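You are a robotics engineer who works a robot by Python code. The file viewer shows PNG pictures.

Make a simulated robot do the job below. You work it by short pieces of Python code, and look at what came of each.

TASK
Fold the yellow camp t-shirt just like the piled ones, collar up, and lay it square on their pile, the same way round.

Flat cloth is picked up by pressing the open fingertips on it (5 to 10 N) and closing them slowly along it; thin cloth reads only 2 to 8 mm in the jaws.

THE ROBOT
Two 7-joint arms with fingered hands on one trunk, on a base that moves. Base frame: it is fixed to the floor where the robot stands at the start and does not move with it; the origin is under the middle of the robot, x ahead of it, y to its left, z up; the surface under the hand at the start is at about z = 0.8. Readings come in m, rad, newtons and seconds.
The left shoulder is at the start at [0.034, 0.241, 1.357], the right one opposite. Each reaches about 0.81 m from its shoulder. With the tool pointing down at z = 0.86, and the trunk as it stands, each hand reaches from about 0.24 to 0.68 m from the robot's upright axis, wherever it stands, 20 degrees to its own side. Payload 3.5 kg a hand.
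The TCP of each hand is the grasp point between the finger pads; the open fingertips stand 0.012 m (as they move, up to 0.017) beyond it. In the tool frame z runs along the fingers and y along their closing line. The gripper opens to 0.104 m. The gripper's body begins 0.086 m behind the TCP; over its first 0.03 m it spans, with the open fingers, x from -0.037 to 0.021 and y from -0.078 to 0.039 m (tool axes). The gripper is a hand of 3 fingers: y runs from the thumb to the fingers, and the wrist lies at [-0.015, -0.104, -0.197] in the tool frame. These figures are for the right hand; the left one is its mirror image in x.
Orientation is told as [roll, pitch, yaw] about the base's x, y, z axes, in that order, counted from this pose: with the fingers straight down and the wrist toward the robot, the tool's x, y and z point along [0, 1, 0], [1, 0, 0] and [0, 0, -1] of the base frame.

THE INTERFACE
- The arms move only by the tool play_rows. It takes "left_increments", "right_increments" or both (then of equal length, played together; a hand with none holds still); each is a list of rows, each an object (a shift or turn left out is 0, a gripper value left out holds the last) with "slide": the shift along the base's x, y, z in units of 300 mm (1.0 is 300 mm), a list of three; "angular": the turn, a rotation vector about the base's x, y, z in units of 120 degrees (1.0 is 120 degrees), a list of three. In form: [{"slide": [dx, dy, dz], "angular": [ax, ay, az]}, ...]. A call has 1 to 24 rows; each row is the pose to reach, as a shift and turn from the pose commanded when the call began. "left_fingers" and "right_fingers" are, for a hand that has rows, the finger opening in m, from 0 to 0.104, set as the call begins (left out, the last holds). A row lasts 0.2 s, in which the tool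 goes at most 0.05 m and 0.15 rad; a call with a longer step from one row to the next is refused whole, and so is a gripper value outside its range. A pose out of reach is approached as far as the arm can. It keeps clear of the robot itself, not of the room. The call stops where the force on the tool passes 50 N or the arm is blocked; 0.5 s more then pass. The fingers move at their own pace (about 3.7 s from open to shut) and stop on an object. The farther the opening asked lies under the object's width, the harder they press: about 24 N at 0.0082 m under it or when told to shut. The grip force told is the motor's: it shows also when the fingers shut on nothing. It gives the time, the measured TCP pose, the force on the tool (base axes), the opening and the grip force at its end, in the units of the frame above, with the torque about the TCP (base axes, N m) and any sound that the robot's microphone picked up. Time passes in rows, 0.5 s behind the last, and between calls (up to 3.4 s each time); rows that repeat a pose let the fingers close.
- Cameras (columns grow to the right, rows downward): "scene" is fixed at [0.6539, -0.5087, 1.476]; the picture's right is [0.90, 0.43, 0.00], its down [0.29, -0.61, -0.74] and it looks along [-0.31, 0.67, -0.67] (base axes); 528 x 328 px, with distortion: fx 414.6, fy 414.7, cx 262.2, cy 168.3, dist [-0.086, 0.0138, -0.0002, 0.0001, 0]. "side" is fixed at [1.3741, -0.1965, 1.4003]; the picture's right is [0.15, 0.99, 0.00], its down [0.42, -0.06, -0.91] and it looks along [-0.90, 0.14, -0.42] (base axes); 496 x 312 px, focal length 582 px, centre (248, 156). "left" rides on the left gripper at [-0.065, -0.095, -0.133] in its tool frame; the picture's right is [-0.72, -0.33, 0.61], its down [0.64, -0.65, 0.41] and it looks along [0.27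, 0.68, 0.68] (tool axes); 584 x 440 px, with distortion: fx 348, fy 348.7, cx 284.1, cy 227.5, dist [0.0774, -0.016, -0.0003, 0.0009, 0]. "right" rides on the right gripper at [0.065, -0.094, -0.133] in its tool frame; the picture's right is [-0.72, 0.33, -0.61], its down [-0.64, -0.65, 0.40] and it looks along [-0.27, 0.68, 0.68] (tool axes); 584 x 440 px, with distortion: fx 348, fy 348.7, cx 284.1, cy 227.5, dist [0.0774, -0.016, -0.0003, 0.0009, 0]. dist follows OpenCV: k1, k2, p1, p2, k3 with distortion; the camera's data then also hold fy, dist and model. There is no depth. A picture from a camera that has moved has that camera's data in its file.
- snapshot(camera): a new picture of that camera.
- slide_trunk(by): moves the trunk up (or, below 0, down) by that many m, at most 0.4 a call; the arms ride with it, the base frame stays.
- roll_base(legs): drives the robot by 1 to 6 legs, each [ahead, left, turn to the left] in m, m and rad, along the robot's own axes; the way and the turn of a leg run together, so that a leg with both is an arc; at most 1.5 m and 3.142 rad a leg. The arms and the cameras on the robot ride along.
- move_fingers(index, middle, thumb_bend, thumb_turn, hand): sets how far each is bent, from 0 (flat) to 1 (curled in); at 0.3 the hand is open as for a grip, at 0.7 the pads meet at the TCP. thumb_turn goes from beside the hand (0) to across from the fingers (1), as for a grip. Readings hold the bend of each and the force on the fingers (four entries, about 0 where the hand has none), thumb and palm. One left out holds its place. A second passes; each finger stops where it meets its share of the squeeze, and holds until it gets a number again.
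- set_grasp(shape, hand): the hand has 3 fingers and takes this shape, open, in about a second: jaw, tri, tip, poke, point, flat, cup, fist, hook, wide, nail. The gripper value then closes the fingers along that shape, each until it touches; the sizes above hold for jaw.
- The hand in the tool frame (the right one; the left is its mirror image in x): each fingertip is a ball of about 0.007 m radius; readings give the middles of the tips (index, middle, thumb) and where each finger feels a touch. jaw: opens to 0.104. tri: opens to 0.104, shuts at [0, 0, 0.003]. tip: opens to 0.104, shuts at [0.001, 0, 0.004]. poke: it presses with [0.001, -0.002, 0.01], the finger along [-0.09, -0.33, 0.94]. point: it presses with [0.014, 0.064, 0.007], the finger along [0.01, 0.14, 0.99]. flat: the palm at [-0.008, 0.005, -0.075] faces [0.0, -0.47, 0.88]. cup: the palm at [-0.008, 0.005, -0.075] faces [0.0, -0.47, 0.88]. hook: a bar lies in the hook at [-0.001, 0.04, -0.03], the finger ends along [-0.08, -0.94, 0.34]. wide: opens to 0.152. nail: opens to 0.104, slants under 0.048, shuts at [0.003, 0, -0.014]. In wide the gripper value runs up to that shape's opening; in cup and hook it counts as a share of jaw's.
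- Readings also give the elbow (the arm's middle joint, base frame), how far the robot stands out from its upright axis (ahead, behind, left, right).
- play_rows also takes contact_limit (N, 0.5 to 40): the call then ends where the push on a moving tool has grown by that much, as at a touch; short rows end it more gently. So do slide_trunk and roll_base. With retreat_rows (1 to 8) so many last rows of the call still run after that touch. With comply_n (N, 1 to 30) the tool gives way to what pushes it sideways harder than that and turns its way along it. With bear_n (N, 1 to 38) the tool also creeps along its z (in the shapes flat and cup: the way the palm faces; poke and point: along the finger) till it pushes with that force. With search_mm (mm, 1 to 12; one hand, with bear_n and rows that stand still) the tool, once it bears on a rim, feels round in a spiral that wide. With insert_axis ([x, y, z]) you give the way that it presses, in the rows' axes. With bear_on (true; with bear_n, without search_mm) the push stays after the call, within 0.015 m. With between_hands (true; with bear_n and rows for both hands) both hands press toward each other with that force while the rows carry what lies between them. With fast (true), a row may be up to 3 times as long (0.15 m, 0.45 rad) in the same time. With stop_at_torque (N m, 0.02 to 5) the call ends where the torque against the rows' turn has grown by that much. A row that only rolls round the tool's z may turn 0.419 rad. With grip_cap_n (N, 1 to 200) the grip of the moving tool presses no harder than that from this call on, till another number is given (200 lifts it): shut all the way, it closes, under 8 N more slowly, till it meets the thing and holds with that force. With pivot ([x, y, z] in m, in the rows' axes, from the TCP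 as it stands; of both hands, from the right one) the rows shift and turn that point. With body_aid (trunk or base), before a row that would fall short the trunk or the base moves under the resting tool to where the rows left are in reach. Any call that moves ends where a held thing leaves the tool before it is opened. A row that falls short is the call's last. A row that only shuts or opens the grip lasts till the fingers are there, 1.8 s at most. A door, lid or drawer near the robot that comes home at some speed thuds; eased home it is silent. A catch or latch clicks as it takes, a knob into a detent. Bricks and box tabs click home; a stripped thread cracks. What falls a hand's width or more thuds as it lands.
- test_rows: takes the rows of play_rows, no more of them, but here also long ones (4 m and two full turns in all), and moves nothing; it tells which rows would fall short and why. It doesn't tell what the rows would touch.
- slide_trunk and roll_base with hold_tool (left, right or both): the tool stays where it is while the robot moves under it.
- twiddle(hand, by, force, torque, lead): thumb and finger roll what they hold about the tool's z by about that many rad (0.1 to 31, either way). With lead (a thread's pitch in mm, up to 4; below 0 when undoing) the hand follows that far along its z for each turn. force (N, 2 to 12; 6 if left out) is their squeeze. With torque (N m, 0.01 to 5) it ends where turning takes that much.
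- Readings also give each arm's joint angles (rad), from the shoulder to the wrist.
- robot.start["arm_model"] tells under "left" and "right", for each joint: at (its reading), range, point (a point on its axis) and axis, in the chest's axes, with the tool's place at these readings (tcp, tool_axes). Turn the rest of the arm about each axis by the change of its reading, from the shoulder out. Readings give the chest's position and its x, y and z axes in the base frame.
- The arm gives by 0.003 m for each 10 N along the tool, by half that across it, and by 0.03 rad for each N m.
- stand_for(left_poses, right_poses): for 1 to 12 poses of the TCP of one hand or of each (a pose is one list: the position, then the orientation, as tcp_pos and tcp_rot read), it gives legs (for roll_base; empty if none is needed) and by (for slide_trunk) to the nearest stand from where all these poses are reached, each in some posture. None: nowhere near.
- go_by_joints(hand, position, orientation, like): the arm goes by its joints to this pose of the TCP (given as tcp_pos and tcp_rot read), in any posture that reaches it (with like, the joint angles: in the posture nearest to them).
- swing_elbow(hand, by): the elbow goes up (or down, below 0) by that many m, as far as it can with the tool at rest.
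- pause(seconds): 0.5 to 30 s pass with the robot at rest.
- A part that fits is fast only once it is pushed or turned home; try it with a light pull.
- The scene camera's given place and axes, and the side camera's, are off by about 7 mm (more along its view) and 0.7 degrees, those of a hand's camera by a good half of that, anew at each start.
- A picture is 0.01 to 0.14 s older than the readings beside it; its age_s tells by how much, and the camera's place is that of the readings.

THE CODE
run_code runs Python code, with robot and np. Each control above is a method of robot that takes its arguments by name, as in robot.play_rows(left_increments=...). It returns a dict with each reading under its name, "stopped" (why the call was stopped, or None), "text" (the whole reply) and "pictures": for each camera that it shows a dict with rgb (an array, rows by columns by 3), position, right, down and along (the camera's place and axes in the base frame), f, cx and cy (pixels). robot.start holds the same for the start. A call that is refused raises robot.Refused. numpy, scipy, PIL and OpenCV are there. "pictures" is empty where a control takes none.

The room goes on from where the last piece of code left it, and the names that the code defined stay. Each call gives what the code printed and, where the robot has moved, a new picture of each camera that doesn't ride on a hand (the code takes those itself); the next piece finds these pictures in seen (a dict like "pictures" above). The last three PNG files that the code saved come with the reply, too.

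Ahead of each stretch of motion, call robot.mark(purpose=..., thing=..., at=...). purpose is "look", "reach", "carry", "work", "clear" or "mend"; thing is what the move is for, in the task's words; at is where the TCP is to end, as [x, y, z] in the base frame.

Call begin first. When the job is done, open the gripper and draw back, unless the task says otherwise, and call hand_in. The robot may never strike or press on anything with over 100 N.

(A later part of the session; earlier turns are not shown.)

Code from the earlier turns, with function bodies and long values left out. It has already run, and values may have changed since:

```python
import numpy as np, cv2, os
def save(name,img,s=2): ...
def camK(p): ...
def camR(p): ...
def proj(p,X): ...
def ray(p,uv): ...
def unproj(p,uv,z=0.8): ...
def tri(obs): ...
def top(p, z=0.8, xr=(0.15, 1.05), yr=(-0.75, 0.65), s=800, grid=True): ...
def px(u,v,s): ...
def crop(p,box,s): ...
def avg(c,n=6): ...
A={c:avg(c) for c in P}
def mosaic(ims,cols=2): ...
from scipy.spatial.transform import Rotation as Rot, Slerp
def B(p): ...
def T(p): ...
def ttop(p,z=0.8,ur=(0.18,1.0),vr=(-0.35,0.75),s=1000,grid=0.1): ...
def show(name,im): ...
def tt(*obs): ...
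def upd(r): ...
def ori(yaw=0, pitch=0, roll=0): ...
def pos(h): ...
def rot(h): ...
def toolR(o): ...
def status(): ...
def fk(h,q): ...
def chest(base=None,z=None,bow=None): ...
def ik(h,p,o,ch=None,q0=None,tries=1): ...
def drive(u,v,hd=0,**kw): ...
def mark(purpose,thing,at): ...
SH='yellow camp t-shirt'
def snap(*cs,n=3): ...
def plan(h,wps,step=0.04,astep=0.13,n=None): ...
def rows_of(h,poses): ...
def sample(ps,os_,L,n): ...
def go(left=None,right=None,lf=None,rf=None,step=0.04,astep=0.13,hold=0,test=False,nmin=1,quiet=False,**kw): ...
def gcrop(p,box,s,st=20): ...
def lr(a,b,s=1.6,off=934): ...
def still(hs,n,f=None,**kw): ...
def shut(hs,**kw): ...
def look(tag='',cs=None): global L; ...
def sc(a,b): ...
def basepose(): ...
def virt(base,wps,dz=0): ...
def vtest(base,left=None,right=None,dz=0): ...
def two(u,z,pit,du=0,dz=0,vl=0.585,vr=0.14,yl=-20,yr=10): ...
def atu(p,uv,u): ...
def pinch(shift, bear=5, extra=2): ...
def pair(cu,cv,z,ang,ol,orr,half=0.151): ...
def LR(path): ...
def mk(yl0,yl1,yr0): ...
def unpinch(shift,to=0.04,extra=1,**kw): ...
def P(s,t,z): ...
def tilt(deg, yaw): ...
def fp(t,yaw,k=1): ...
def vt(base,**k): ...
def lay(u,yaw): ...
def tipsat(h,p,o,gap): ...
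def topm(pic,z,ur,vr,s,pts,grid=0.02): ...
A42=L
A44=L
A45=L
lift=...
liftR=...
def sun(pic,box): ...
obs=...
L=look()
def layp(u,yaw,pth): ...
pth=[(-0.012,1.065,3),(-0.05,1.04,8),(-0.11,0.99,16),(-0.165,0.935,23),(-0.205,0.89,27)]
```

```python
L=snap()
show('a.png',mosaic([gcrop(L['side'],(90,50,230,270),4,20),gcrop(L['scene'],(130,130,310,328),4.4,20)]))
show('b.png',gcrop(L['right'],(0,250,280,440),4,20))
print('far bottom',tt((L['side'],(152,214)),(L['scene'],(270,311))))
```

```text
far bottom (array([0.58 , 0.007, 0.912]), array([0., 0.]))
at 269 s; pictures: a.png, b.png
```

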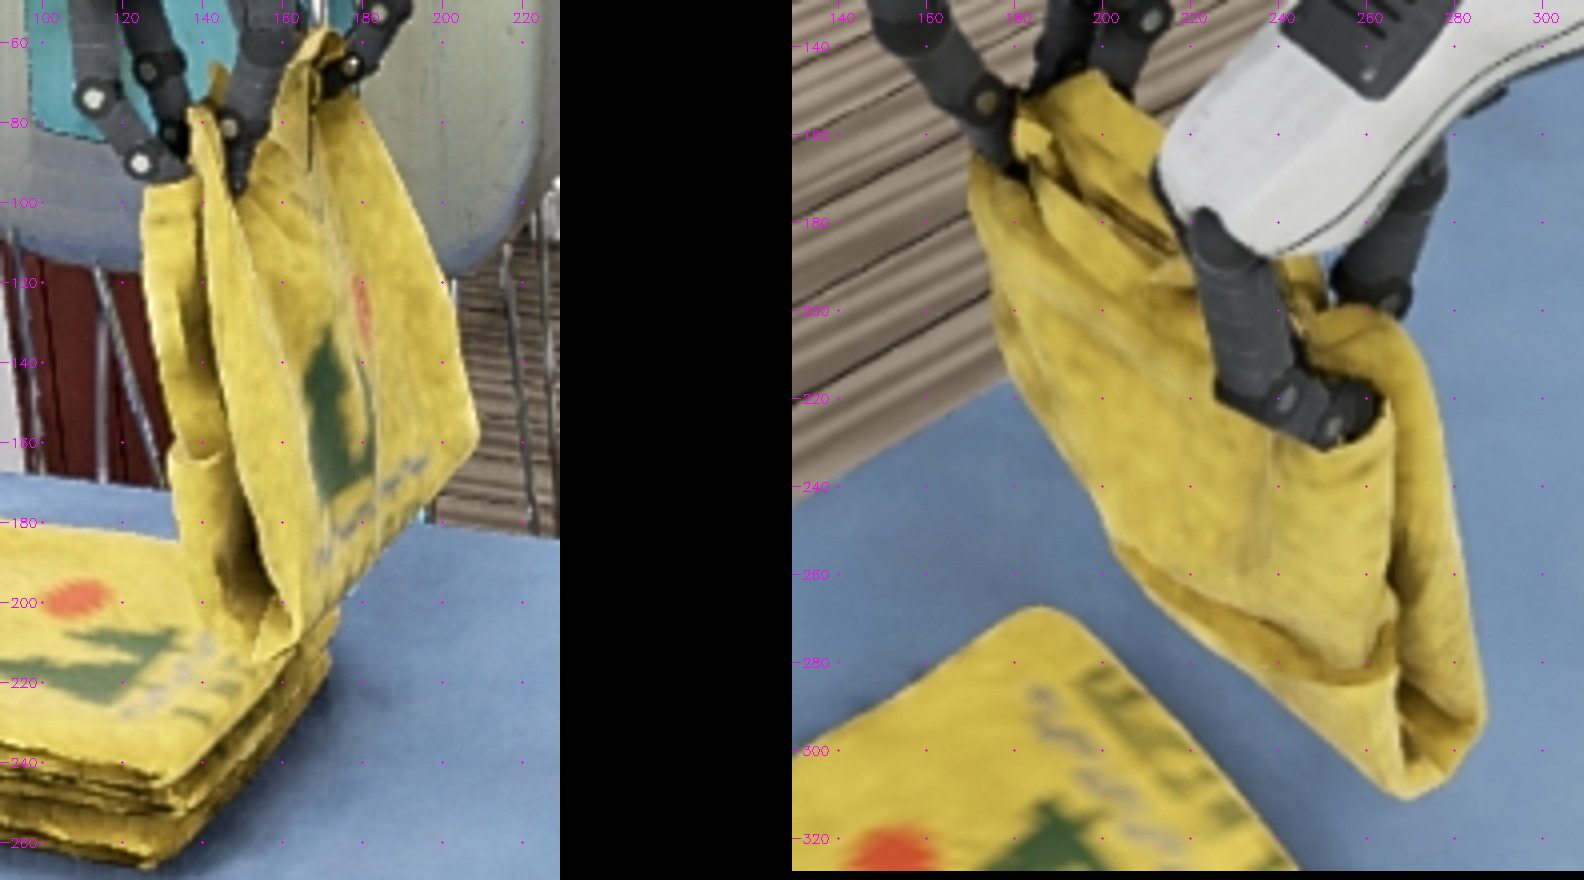

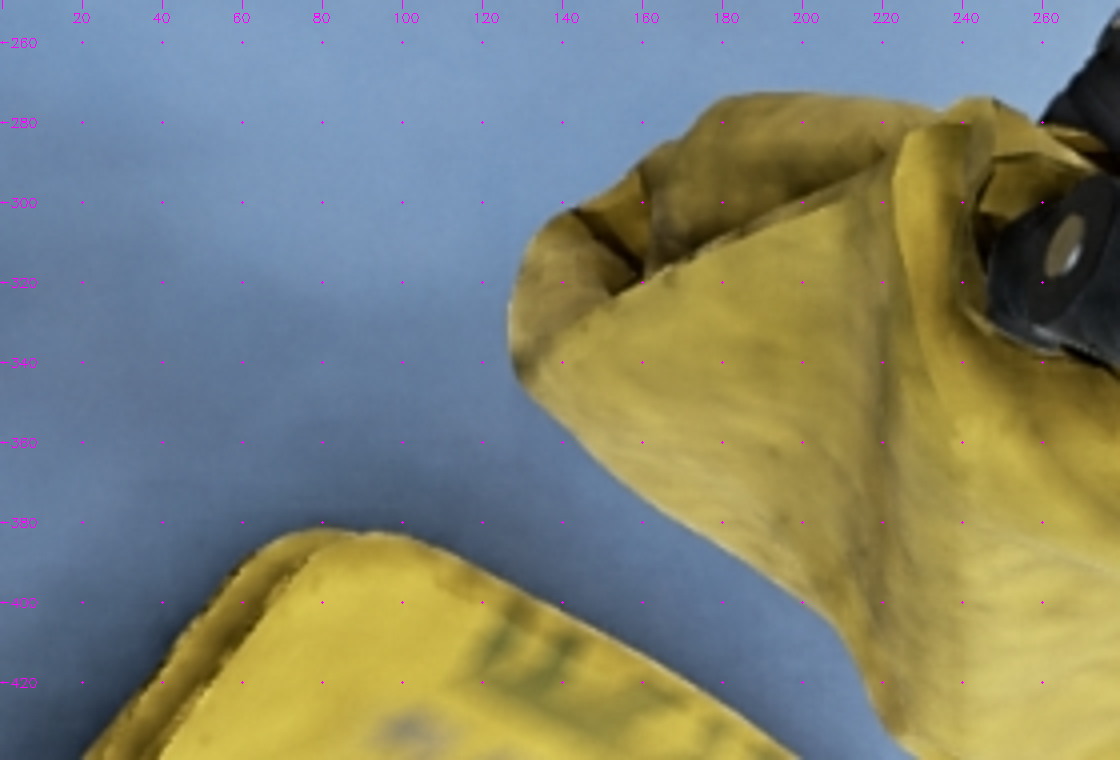

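```python
print('near bottom',T(unproj(L['right'],(128,335),0.925)).round(3),' pile near corner',T(unproj(L['right'],(88,383),0.853)).round(3),'pile near edge',T(unproj(L['right'],(45,430),0.855)).round(3))
uL,uR=0.564,0.428
pth=[(-0.012,1.085,1),(-0.020,1.060,3),(-0.052,1.040,8),(-0.112,0.990,16),(-0.162,0.938,23)]
go(left=layp(uL,-90,pth),right=layp(uR,90,pth),step=0.014)
L=snap();A48=L
def look2(L):
    show('a.png',mosaic([crop(L['left'],(0,0,584,440),1.6),crop(L['right'],(0,0,584,440),1.6)]))
    show('b.png',mosaic([crop(L['side'],(0,110,220,290),5),crop(L['scene'],(60,150,280,328),4)]))
look2(L)
```

```text
near bottom [[0.404 0.007 0.925]]  pile near corner [[ 0.411 -0.022  0.853]] pile near edge [[ 0.406 -0.065  0.855]]
left pos [ 0.564 -0.162  0.938] rpy [ -0.  23. -90.] F [-0.5 -0.3 -0.1] gap 0.0 grip 24.2 q [ 1.34  0.15 -1.36  1.17  1.35 -1.38 -0.59] elb [0.4  0.07 1.17]
right pos [ 0.428 -0.162  0.938] rpy [ -0. -23.  90.] F [ 2.3 -0.7 -0.3] gap 0.0 grip 24.2 q [ 1.15  0.67 -1.55  1.9   1.7  -0.47 -0.71] elb [ 0.34 -0.59  1.13]
t 273.2 base [ 0.065 -0.183] -0.1 chest [ 0.094 -0.183  1.258] stopped None
["left joints allow a turn about the tool's z of: [0.524, -1.222]", "right joints allow a turn about the tool's z of: [0.0, -1.745]"]
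at 273 s; pictures: scene, side, a.png
```

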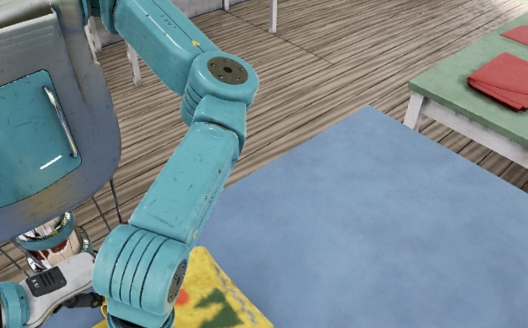

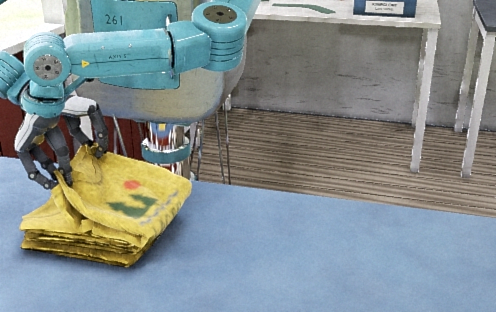

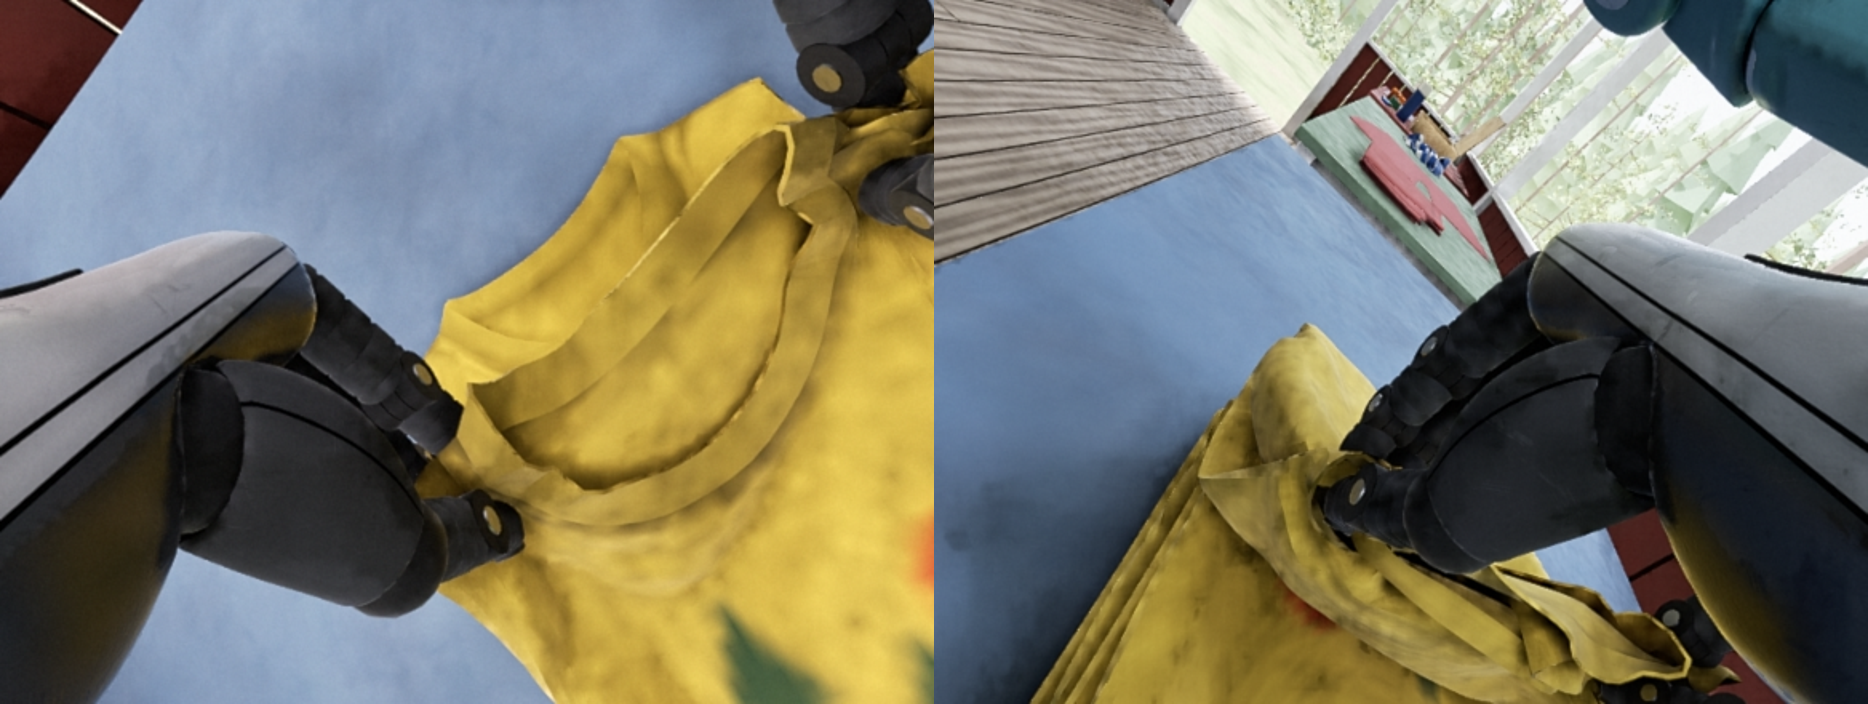

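```python
show('a.png',gcrop(L['side'],(0,120,220,280),7,20))
show('b.png',mosaic([gcrop(L['scene'],(120,220,300,328),5,20),gcrop(A['scene'],(120,220,300,328),5,20)]))
show('c.png',mosaic([ttop(L['left'],0.857,(0.36,0.64),(-0.29,0.03),2700,0.05),ttop(L['right'],0.857,(0.36,0.64),(-0.29,0.03),2700,0.05)]))
```

```text
at 273 s; pictures: a.png, b.png, c.png
```

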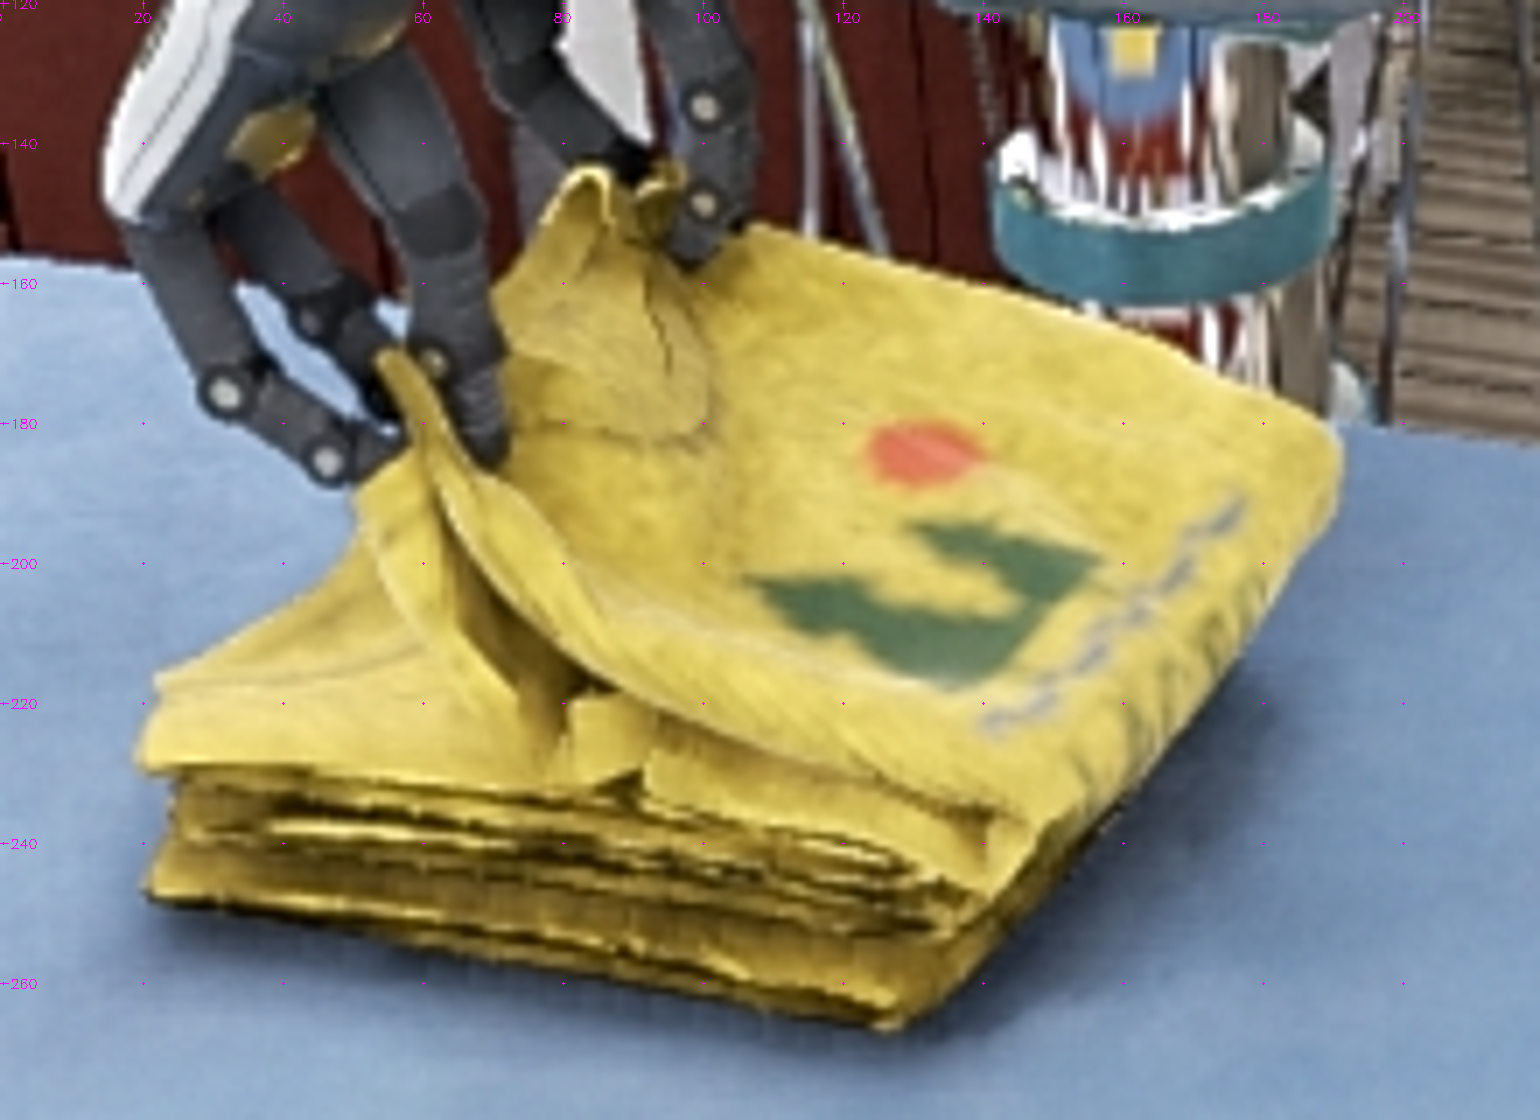

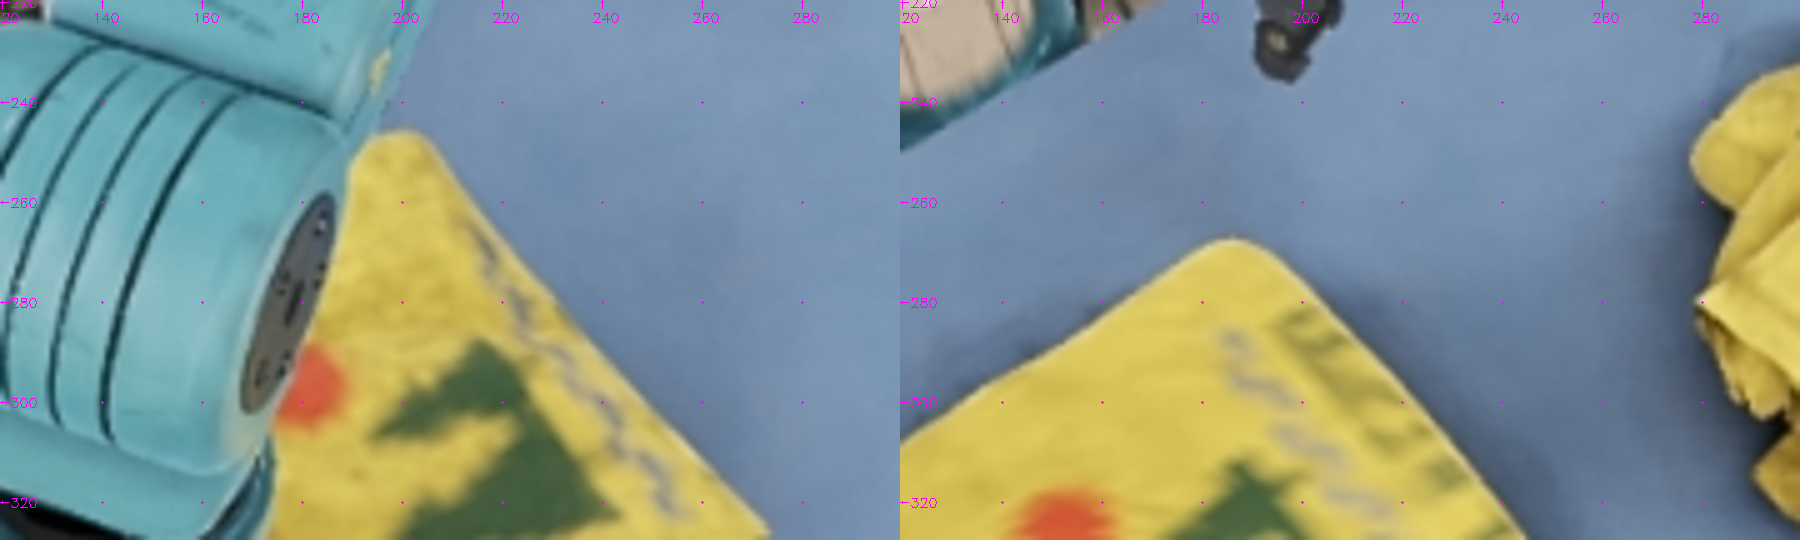

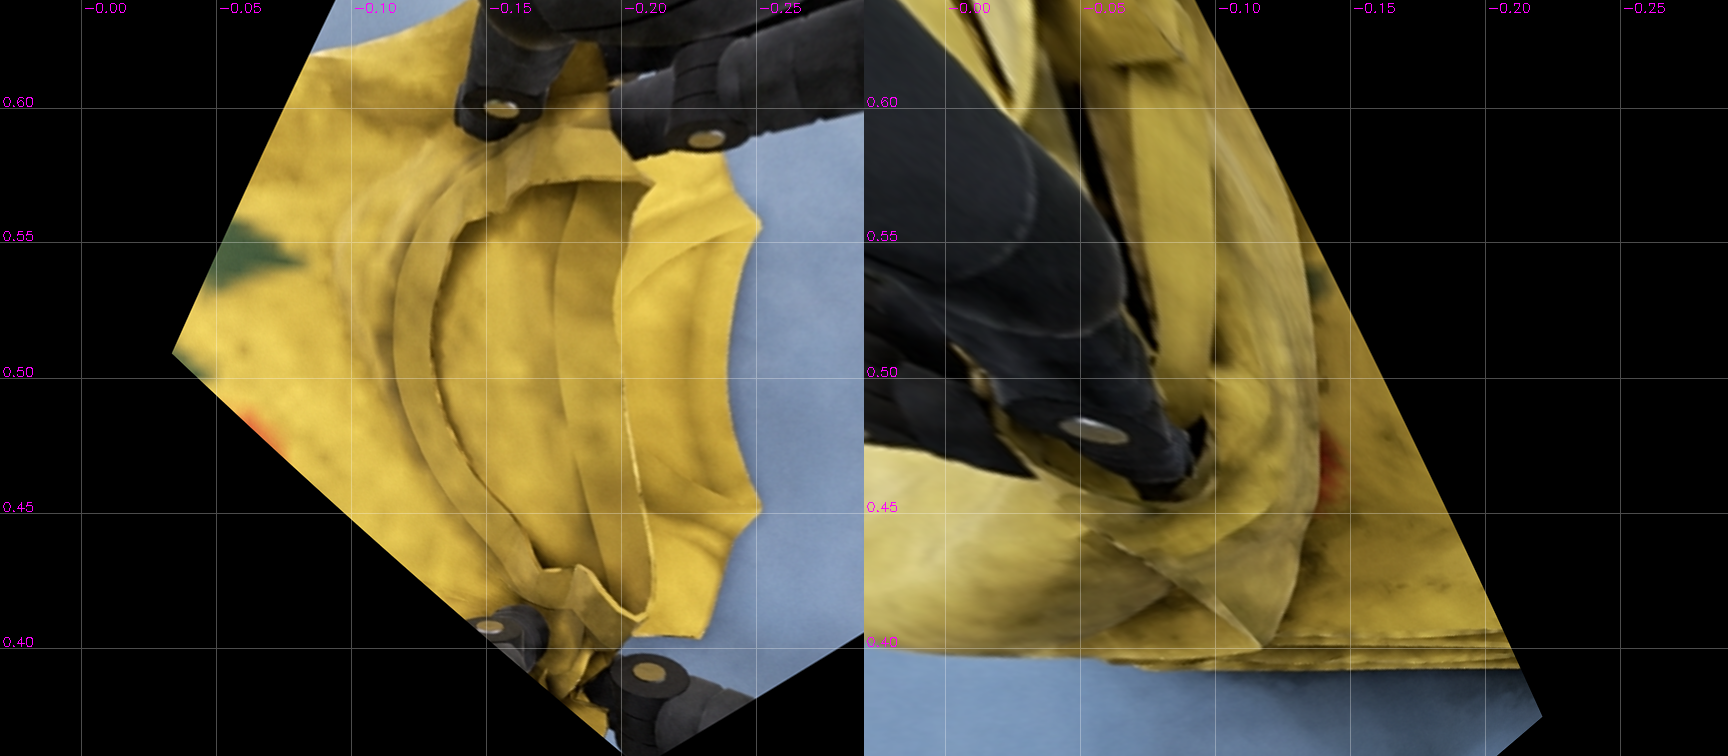

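```python
pth=[(-0.192,0.915,25),(-0.208,0.898,26),(-0.213,0.886,26)]
go(left=layp(uL,-90,pth),right=layp(uR,90,pth),step=0.01)
L=snap();A49=L
def look3(L):
    show('a.png',gcrop(L['side'],(0,130,220,280),7,20))
    show('b.png',mosaic([crop(L['left'],(0,0,584,440),1.6),crop(L['right'],(0,0,584,440),1.6)]))
    show('c.png',mosaic([ttop(L['side'],0.88,(0.35,0.66),(-0.30,0.04),2500,0.05),ttop(A['side'],0.857,(0.35,0.66),(-0.30,0.04),2500,0.05)]))
look3(L)
```

```text
left pos [ 0.564 -0.213  0.886] rpy [  0.  26. -90.] F [-0.7 -0.4  0.1] gap 0.0 grip 24.2 q [ 1.32 -0.09 -1.49  0.83  1.36 -1.27 -0.66] elb [ 0.39 -0.    1.16]
right pos [ 0.428 -0.213  0.887] rpy [  0. -26.  90.] F [2.6 0.1 0.8] gap 0.0 grip 24.4 q [ 0.89  0.76 -1.38  1.79  1.98 -0.56 -1.21] elb [ 0.29 -0.61  1.1 ]
t 276.2 base [ 0.065 -0.183] -0.1 chest [ 0.094 -0.183  1.259] stopped None
["left joints allow a turn about the tool's z of: [0.175, -1.222]", "right joints allow a turn about the tool's z of: [0.175, -1.745]"]
at 276 s; pictures: scene, side, a.png, b.png, c.png
```

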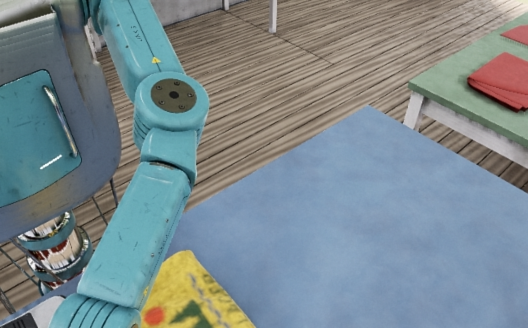

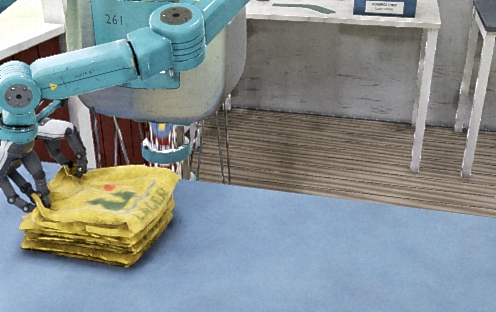

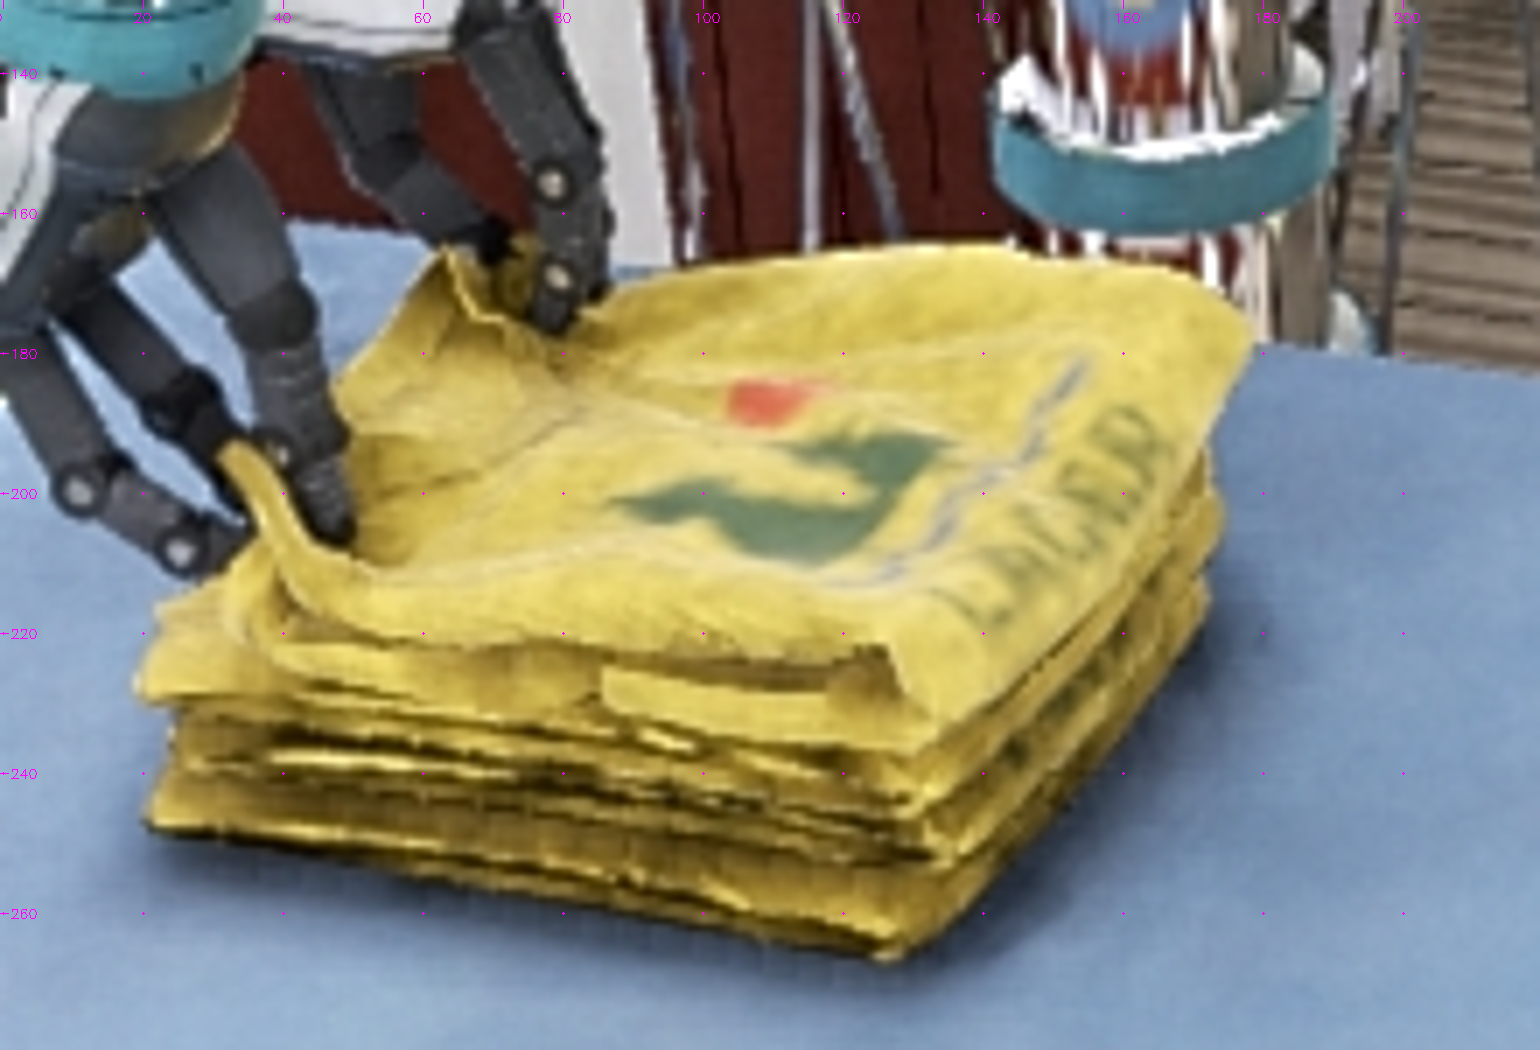

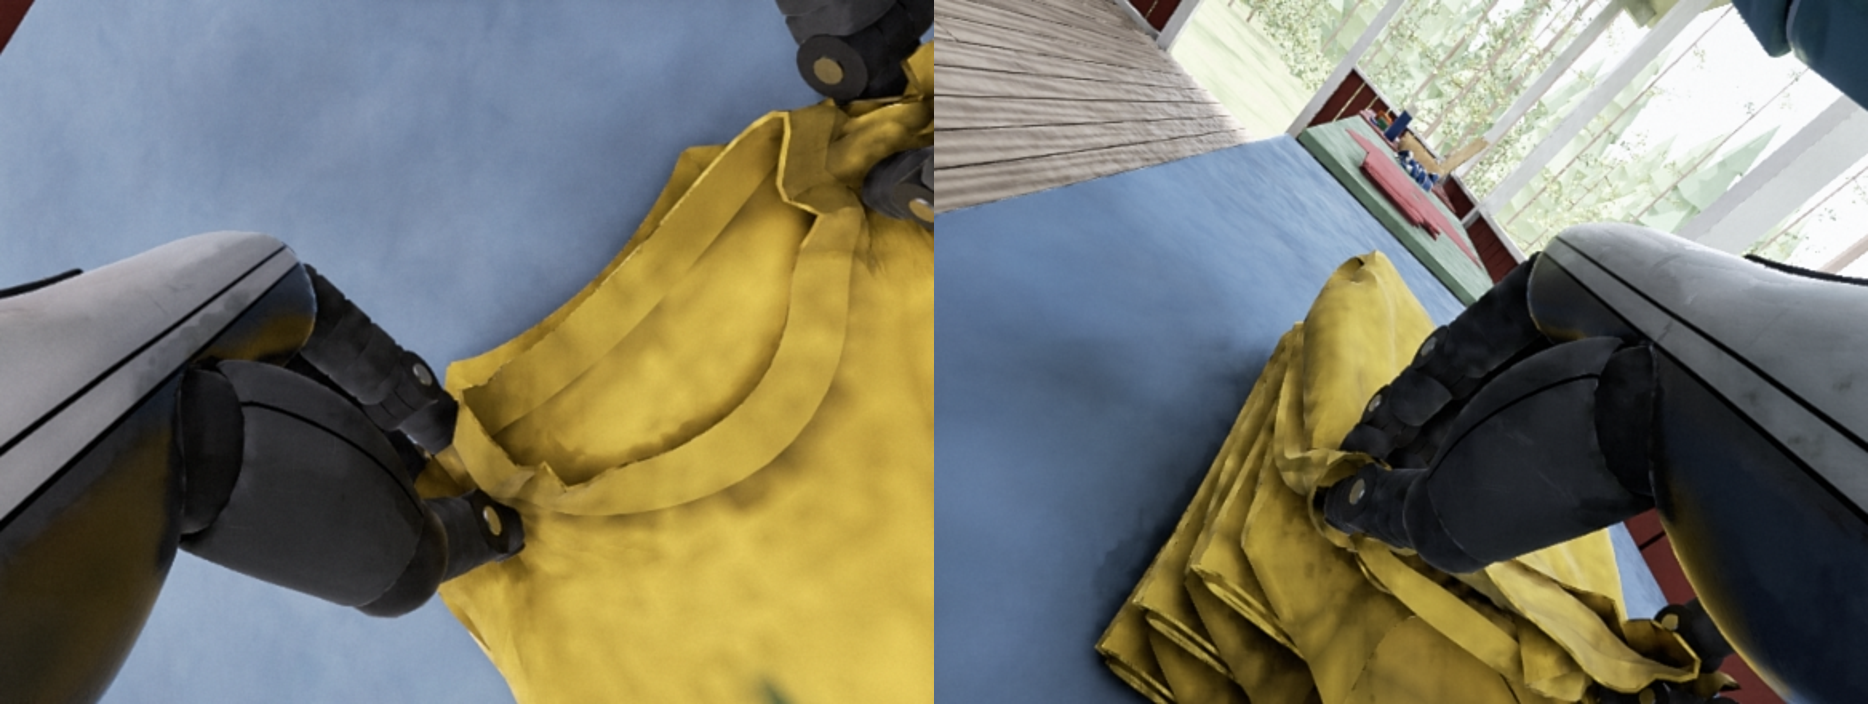

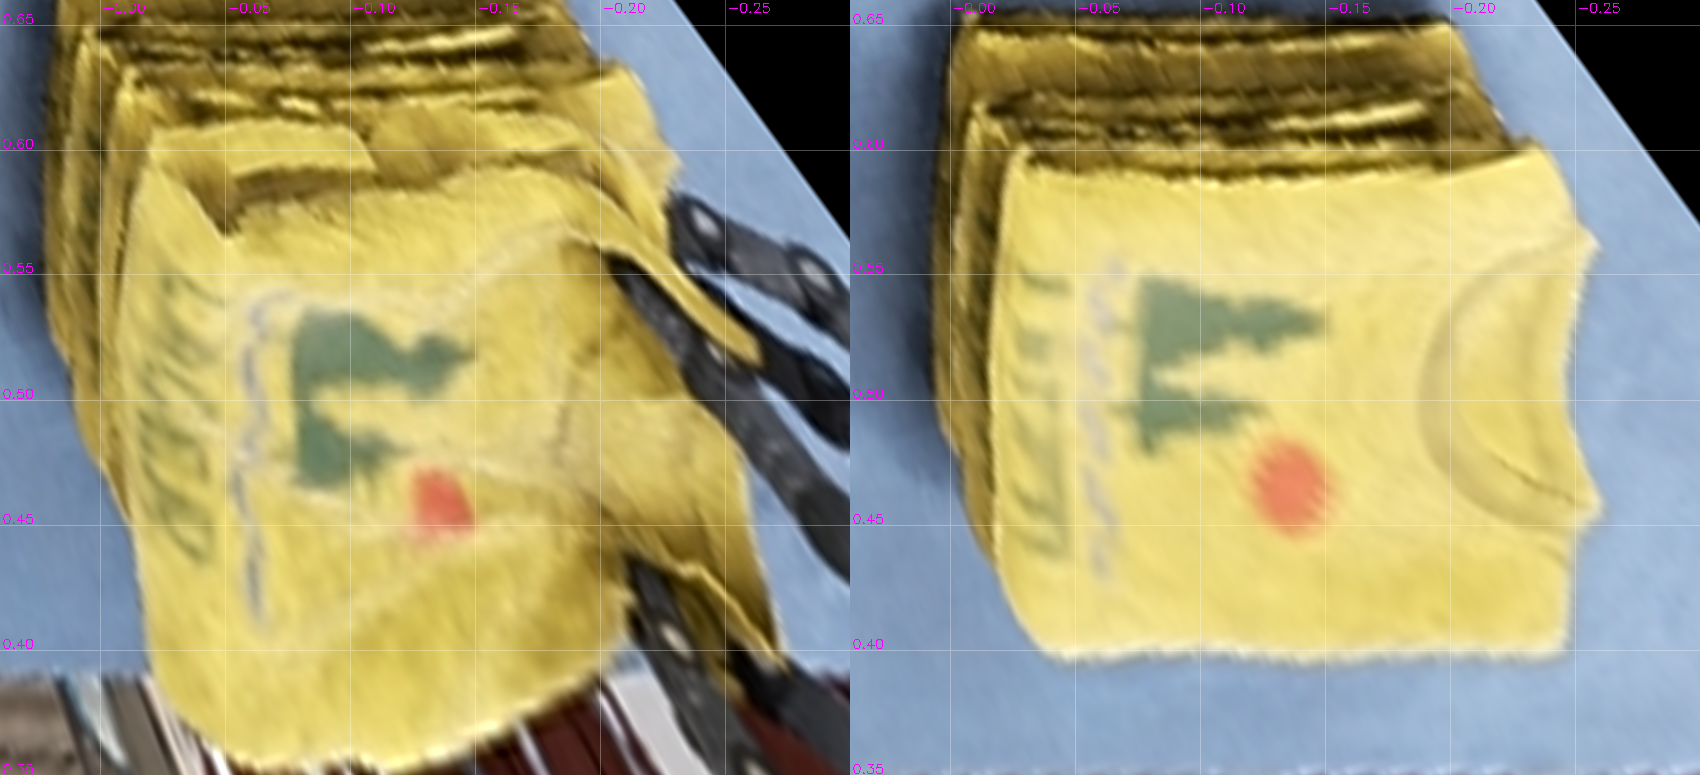

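```python
print('new sun',tt((L['side'],sun(L['side'],(98,178,124,196))),(L['scene'],sun(L['scene'],(138,300,170,328)))))
print('pile sun',tt((A['side'],sun(A['side'],(95,190,125,210))),(A['scene'],(152,325.5))))
show('a.png',mosaic([gcrop(L['scene'],(120,230,280,328),5.5,20),gcrop(A['scene'],(120,230,280,328),5.5,20)]))
show('b.png',gcrop(L['right'],(80,140,330,440),3.4,20))
```

```text
new sun (array([ 0.466, -0.127,  0.888]), array([0.005, 0.005]))
pile sun (array([ 0.46 , -0.134,  0.858]), array([0.004, 0.004]))
at 276 s; pictures: a.png, b.png
```

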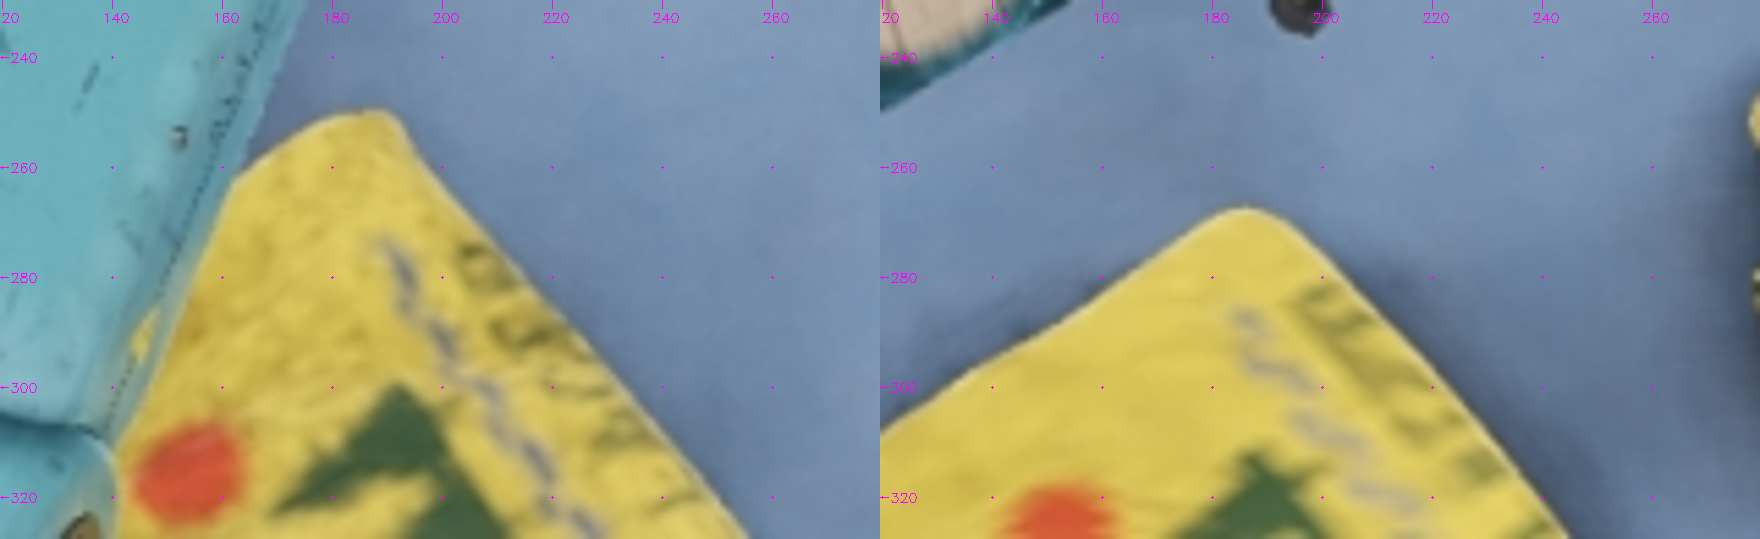

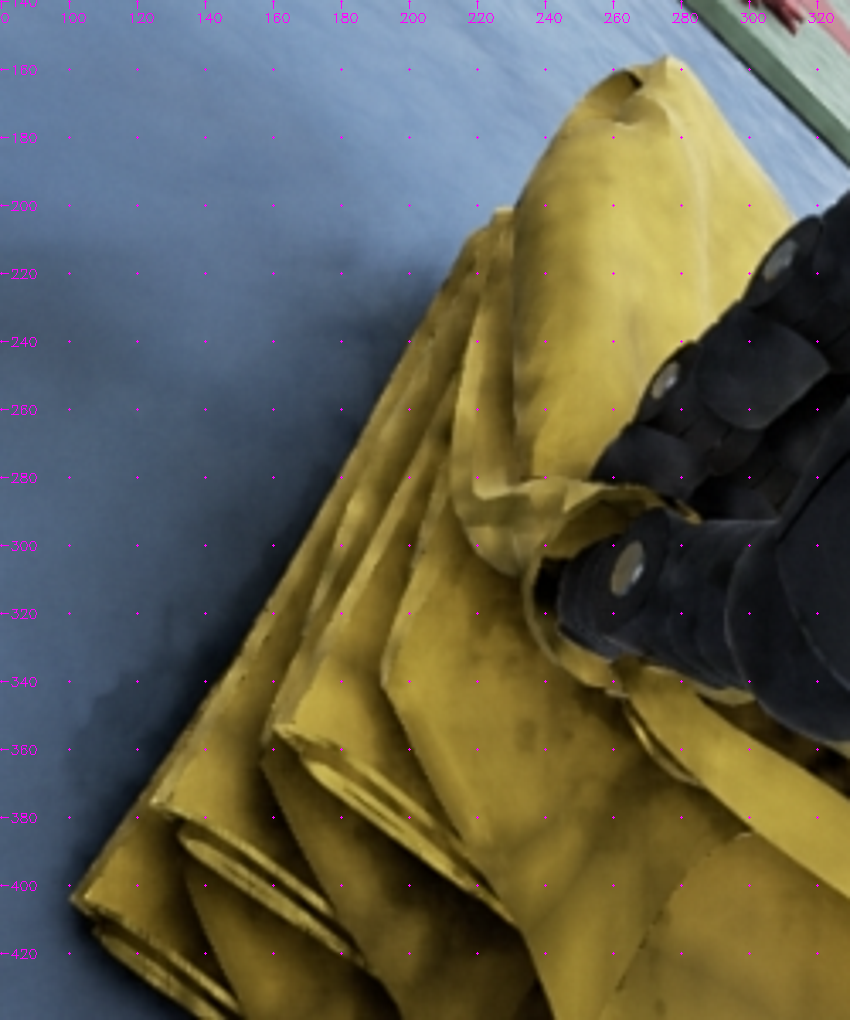

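```python
pth=[(-0.218,0.884,26)]
go(left=layp(uL,-90,pth),right=layp(uR,90,pth),step=0.005,quiet=True)
mark('clear',SH,[0.564,-0.30,0.97])
pth=[(-0.220,0.886,26),(-0.226,0.892,24)]
go(left=layp(uL,-90,pth),right=layp(uR,90,pth),lf=0.04,rf=0.04,nmin=9)
L=snap();A50=L;look3(L)
```

```text
left pos [ 0.564 -0.226  0.892] rpy [ -0.  24. -90.] F [-0.4 -0.2 -0.8] gap 0.0412 grip 0.0 q [ 1.32 -0.12 -1.47  0.8   1.37 -1.26 -0.67] elb [ 0.39 -0.01  1.16]
right pos [ 0.428 -0.226  0.891] rpy [  0. -24.  89.] F [ 1.8 -0.9 -0.4] gap 0.0412 grip 0.0 q [ 0.92  0.8  -1.4   1.83  1.95 -0.56 -1.16] elb [ 0.29 -0.62  1.11]
t 279.3 base [ 0.065 -0.183] -0.1 chest [ 0.094 -0.183  1.259] stopped None
["left joints allow a turn about the tool's z of: [0.175, -1.222]", "right joints allow a turn about the tool's z of: [0.175, -1.745]"]
at 279 s; pictures: scene, side, a.png, b.png, c.png
```

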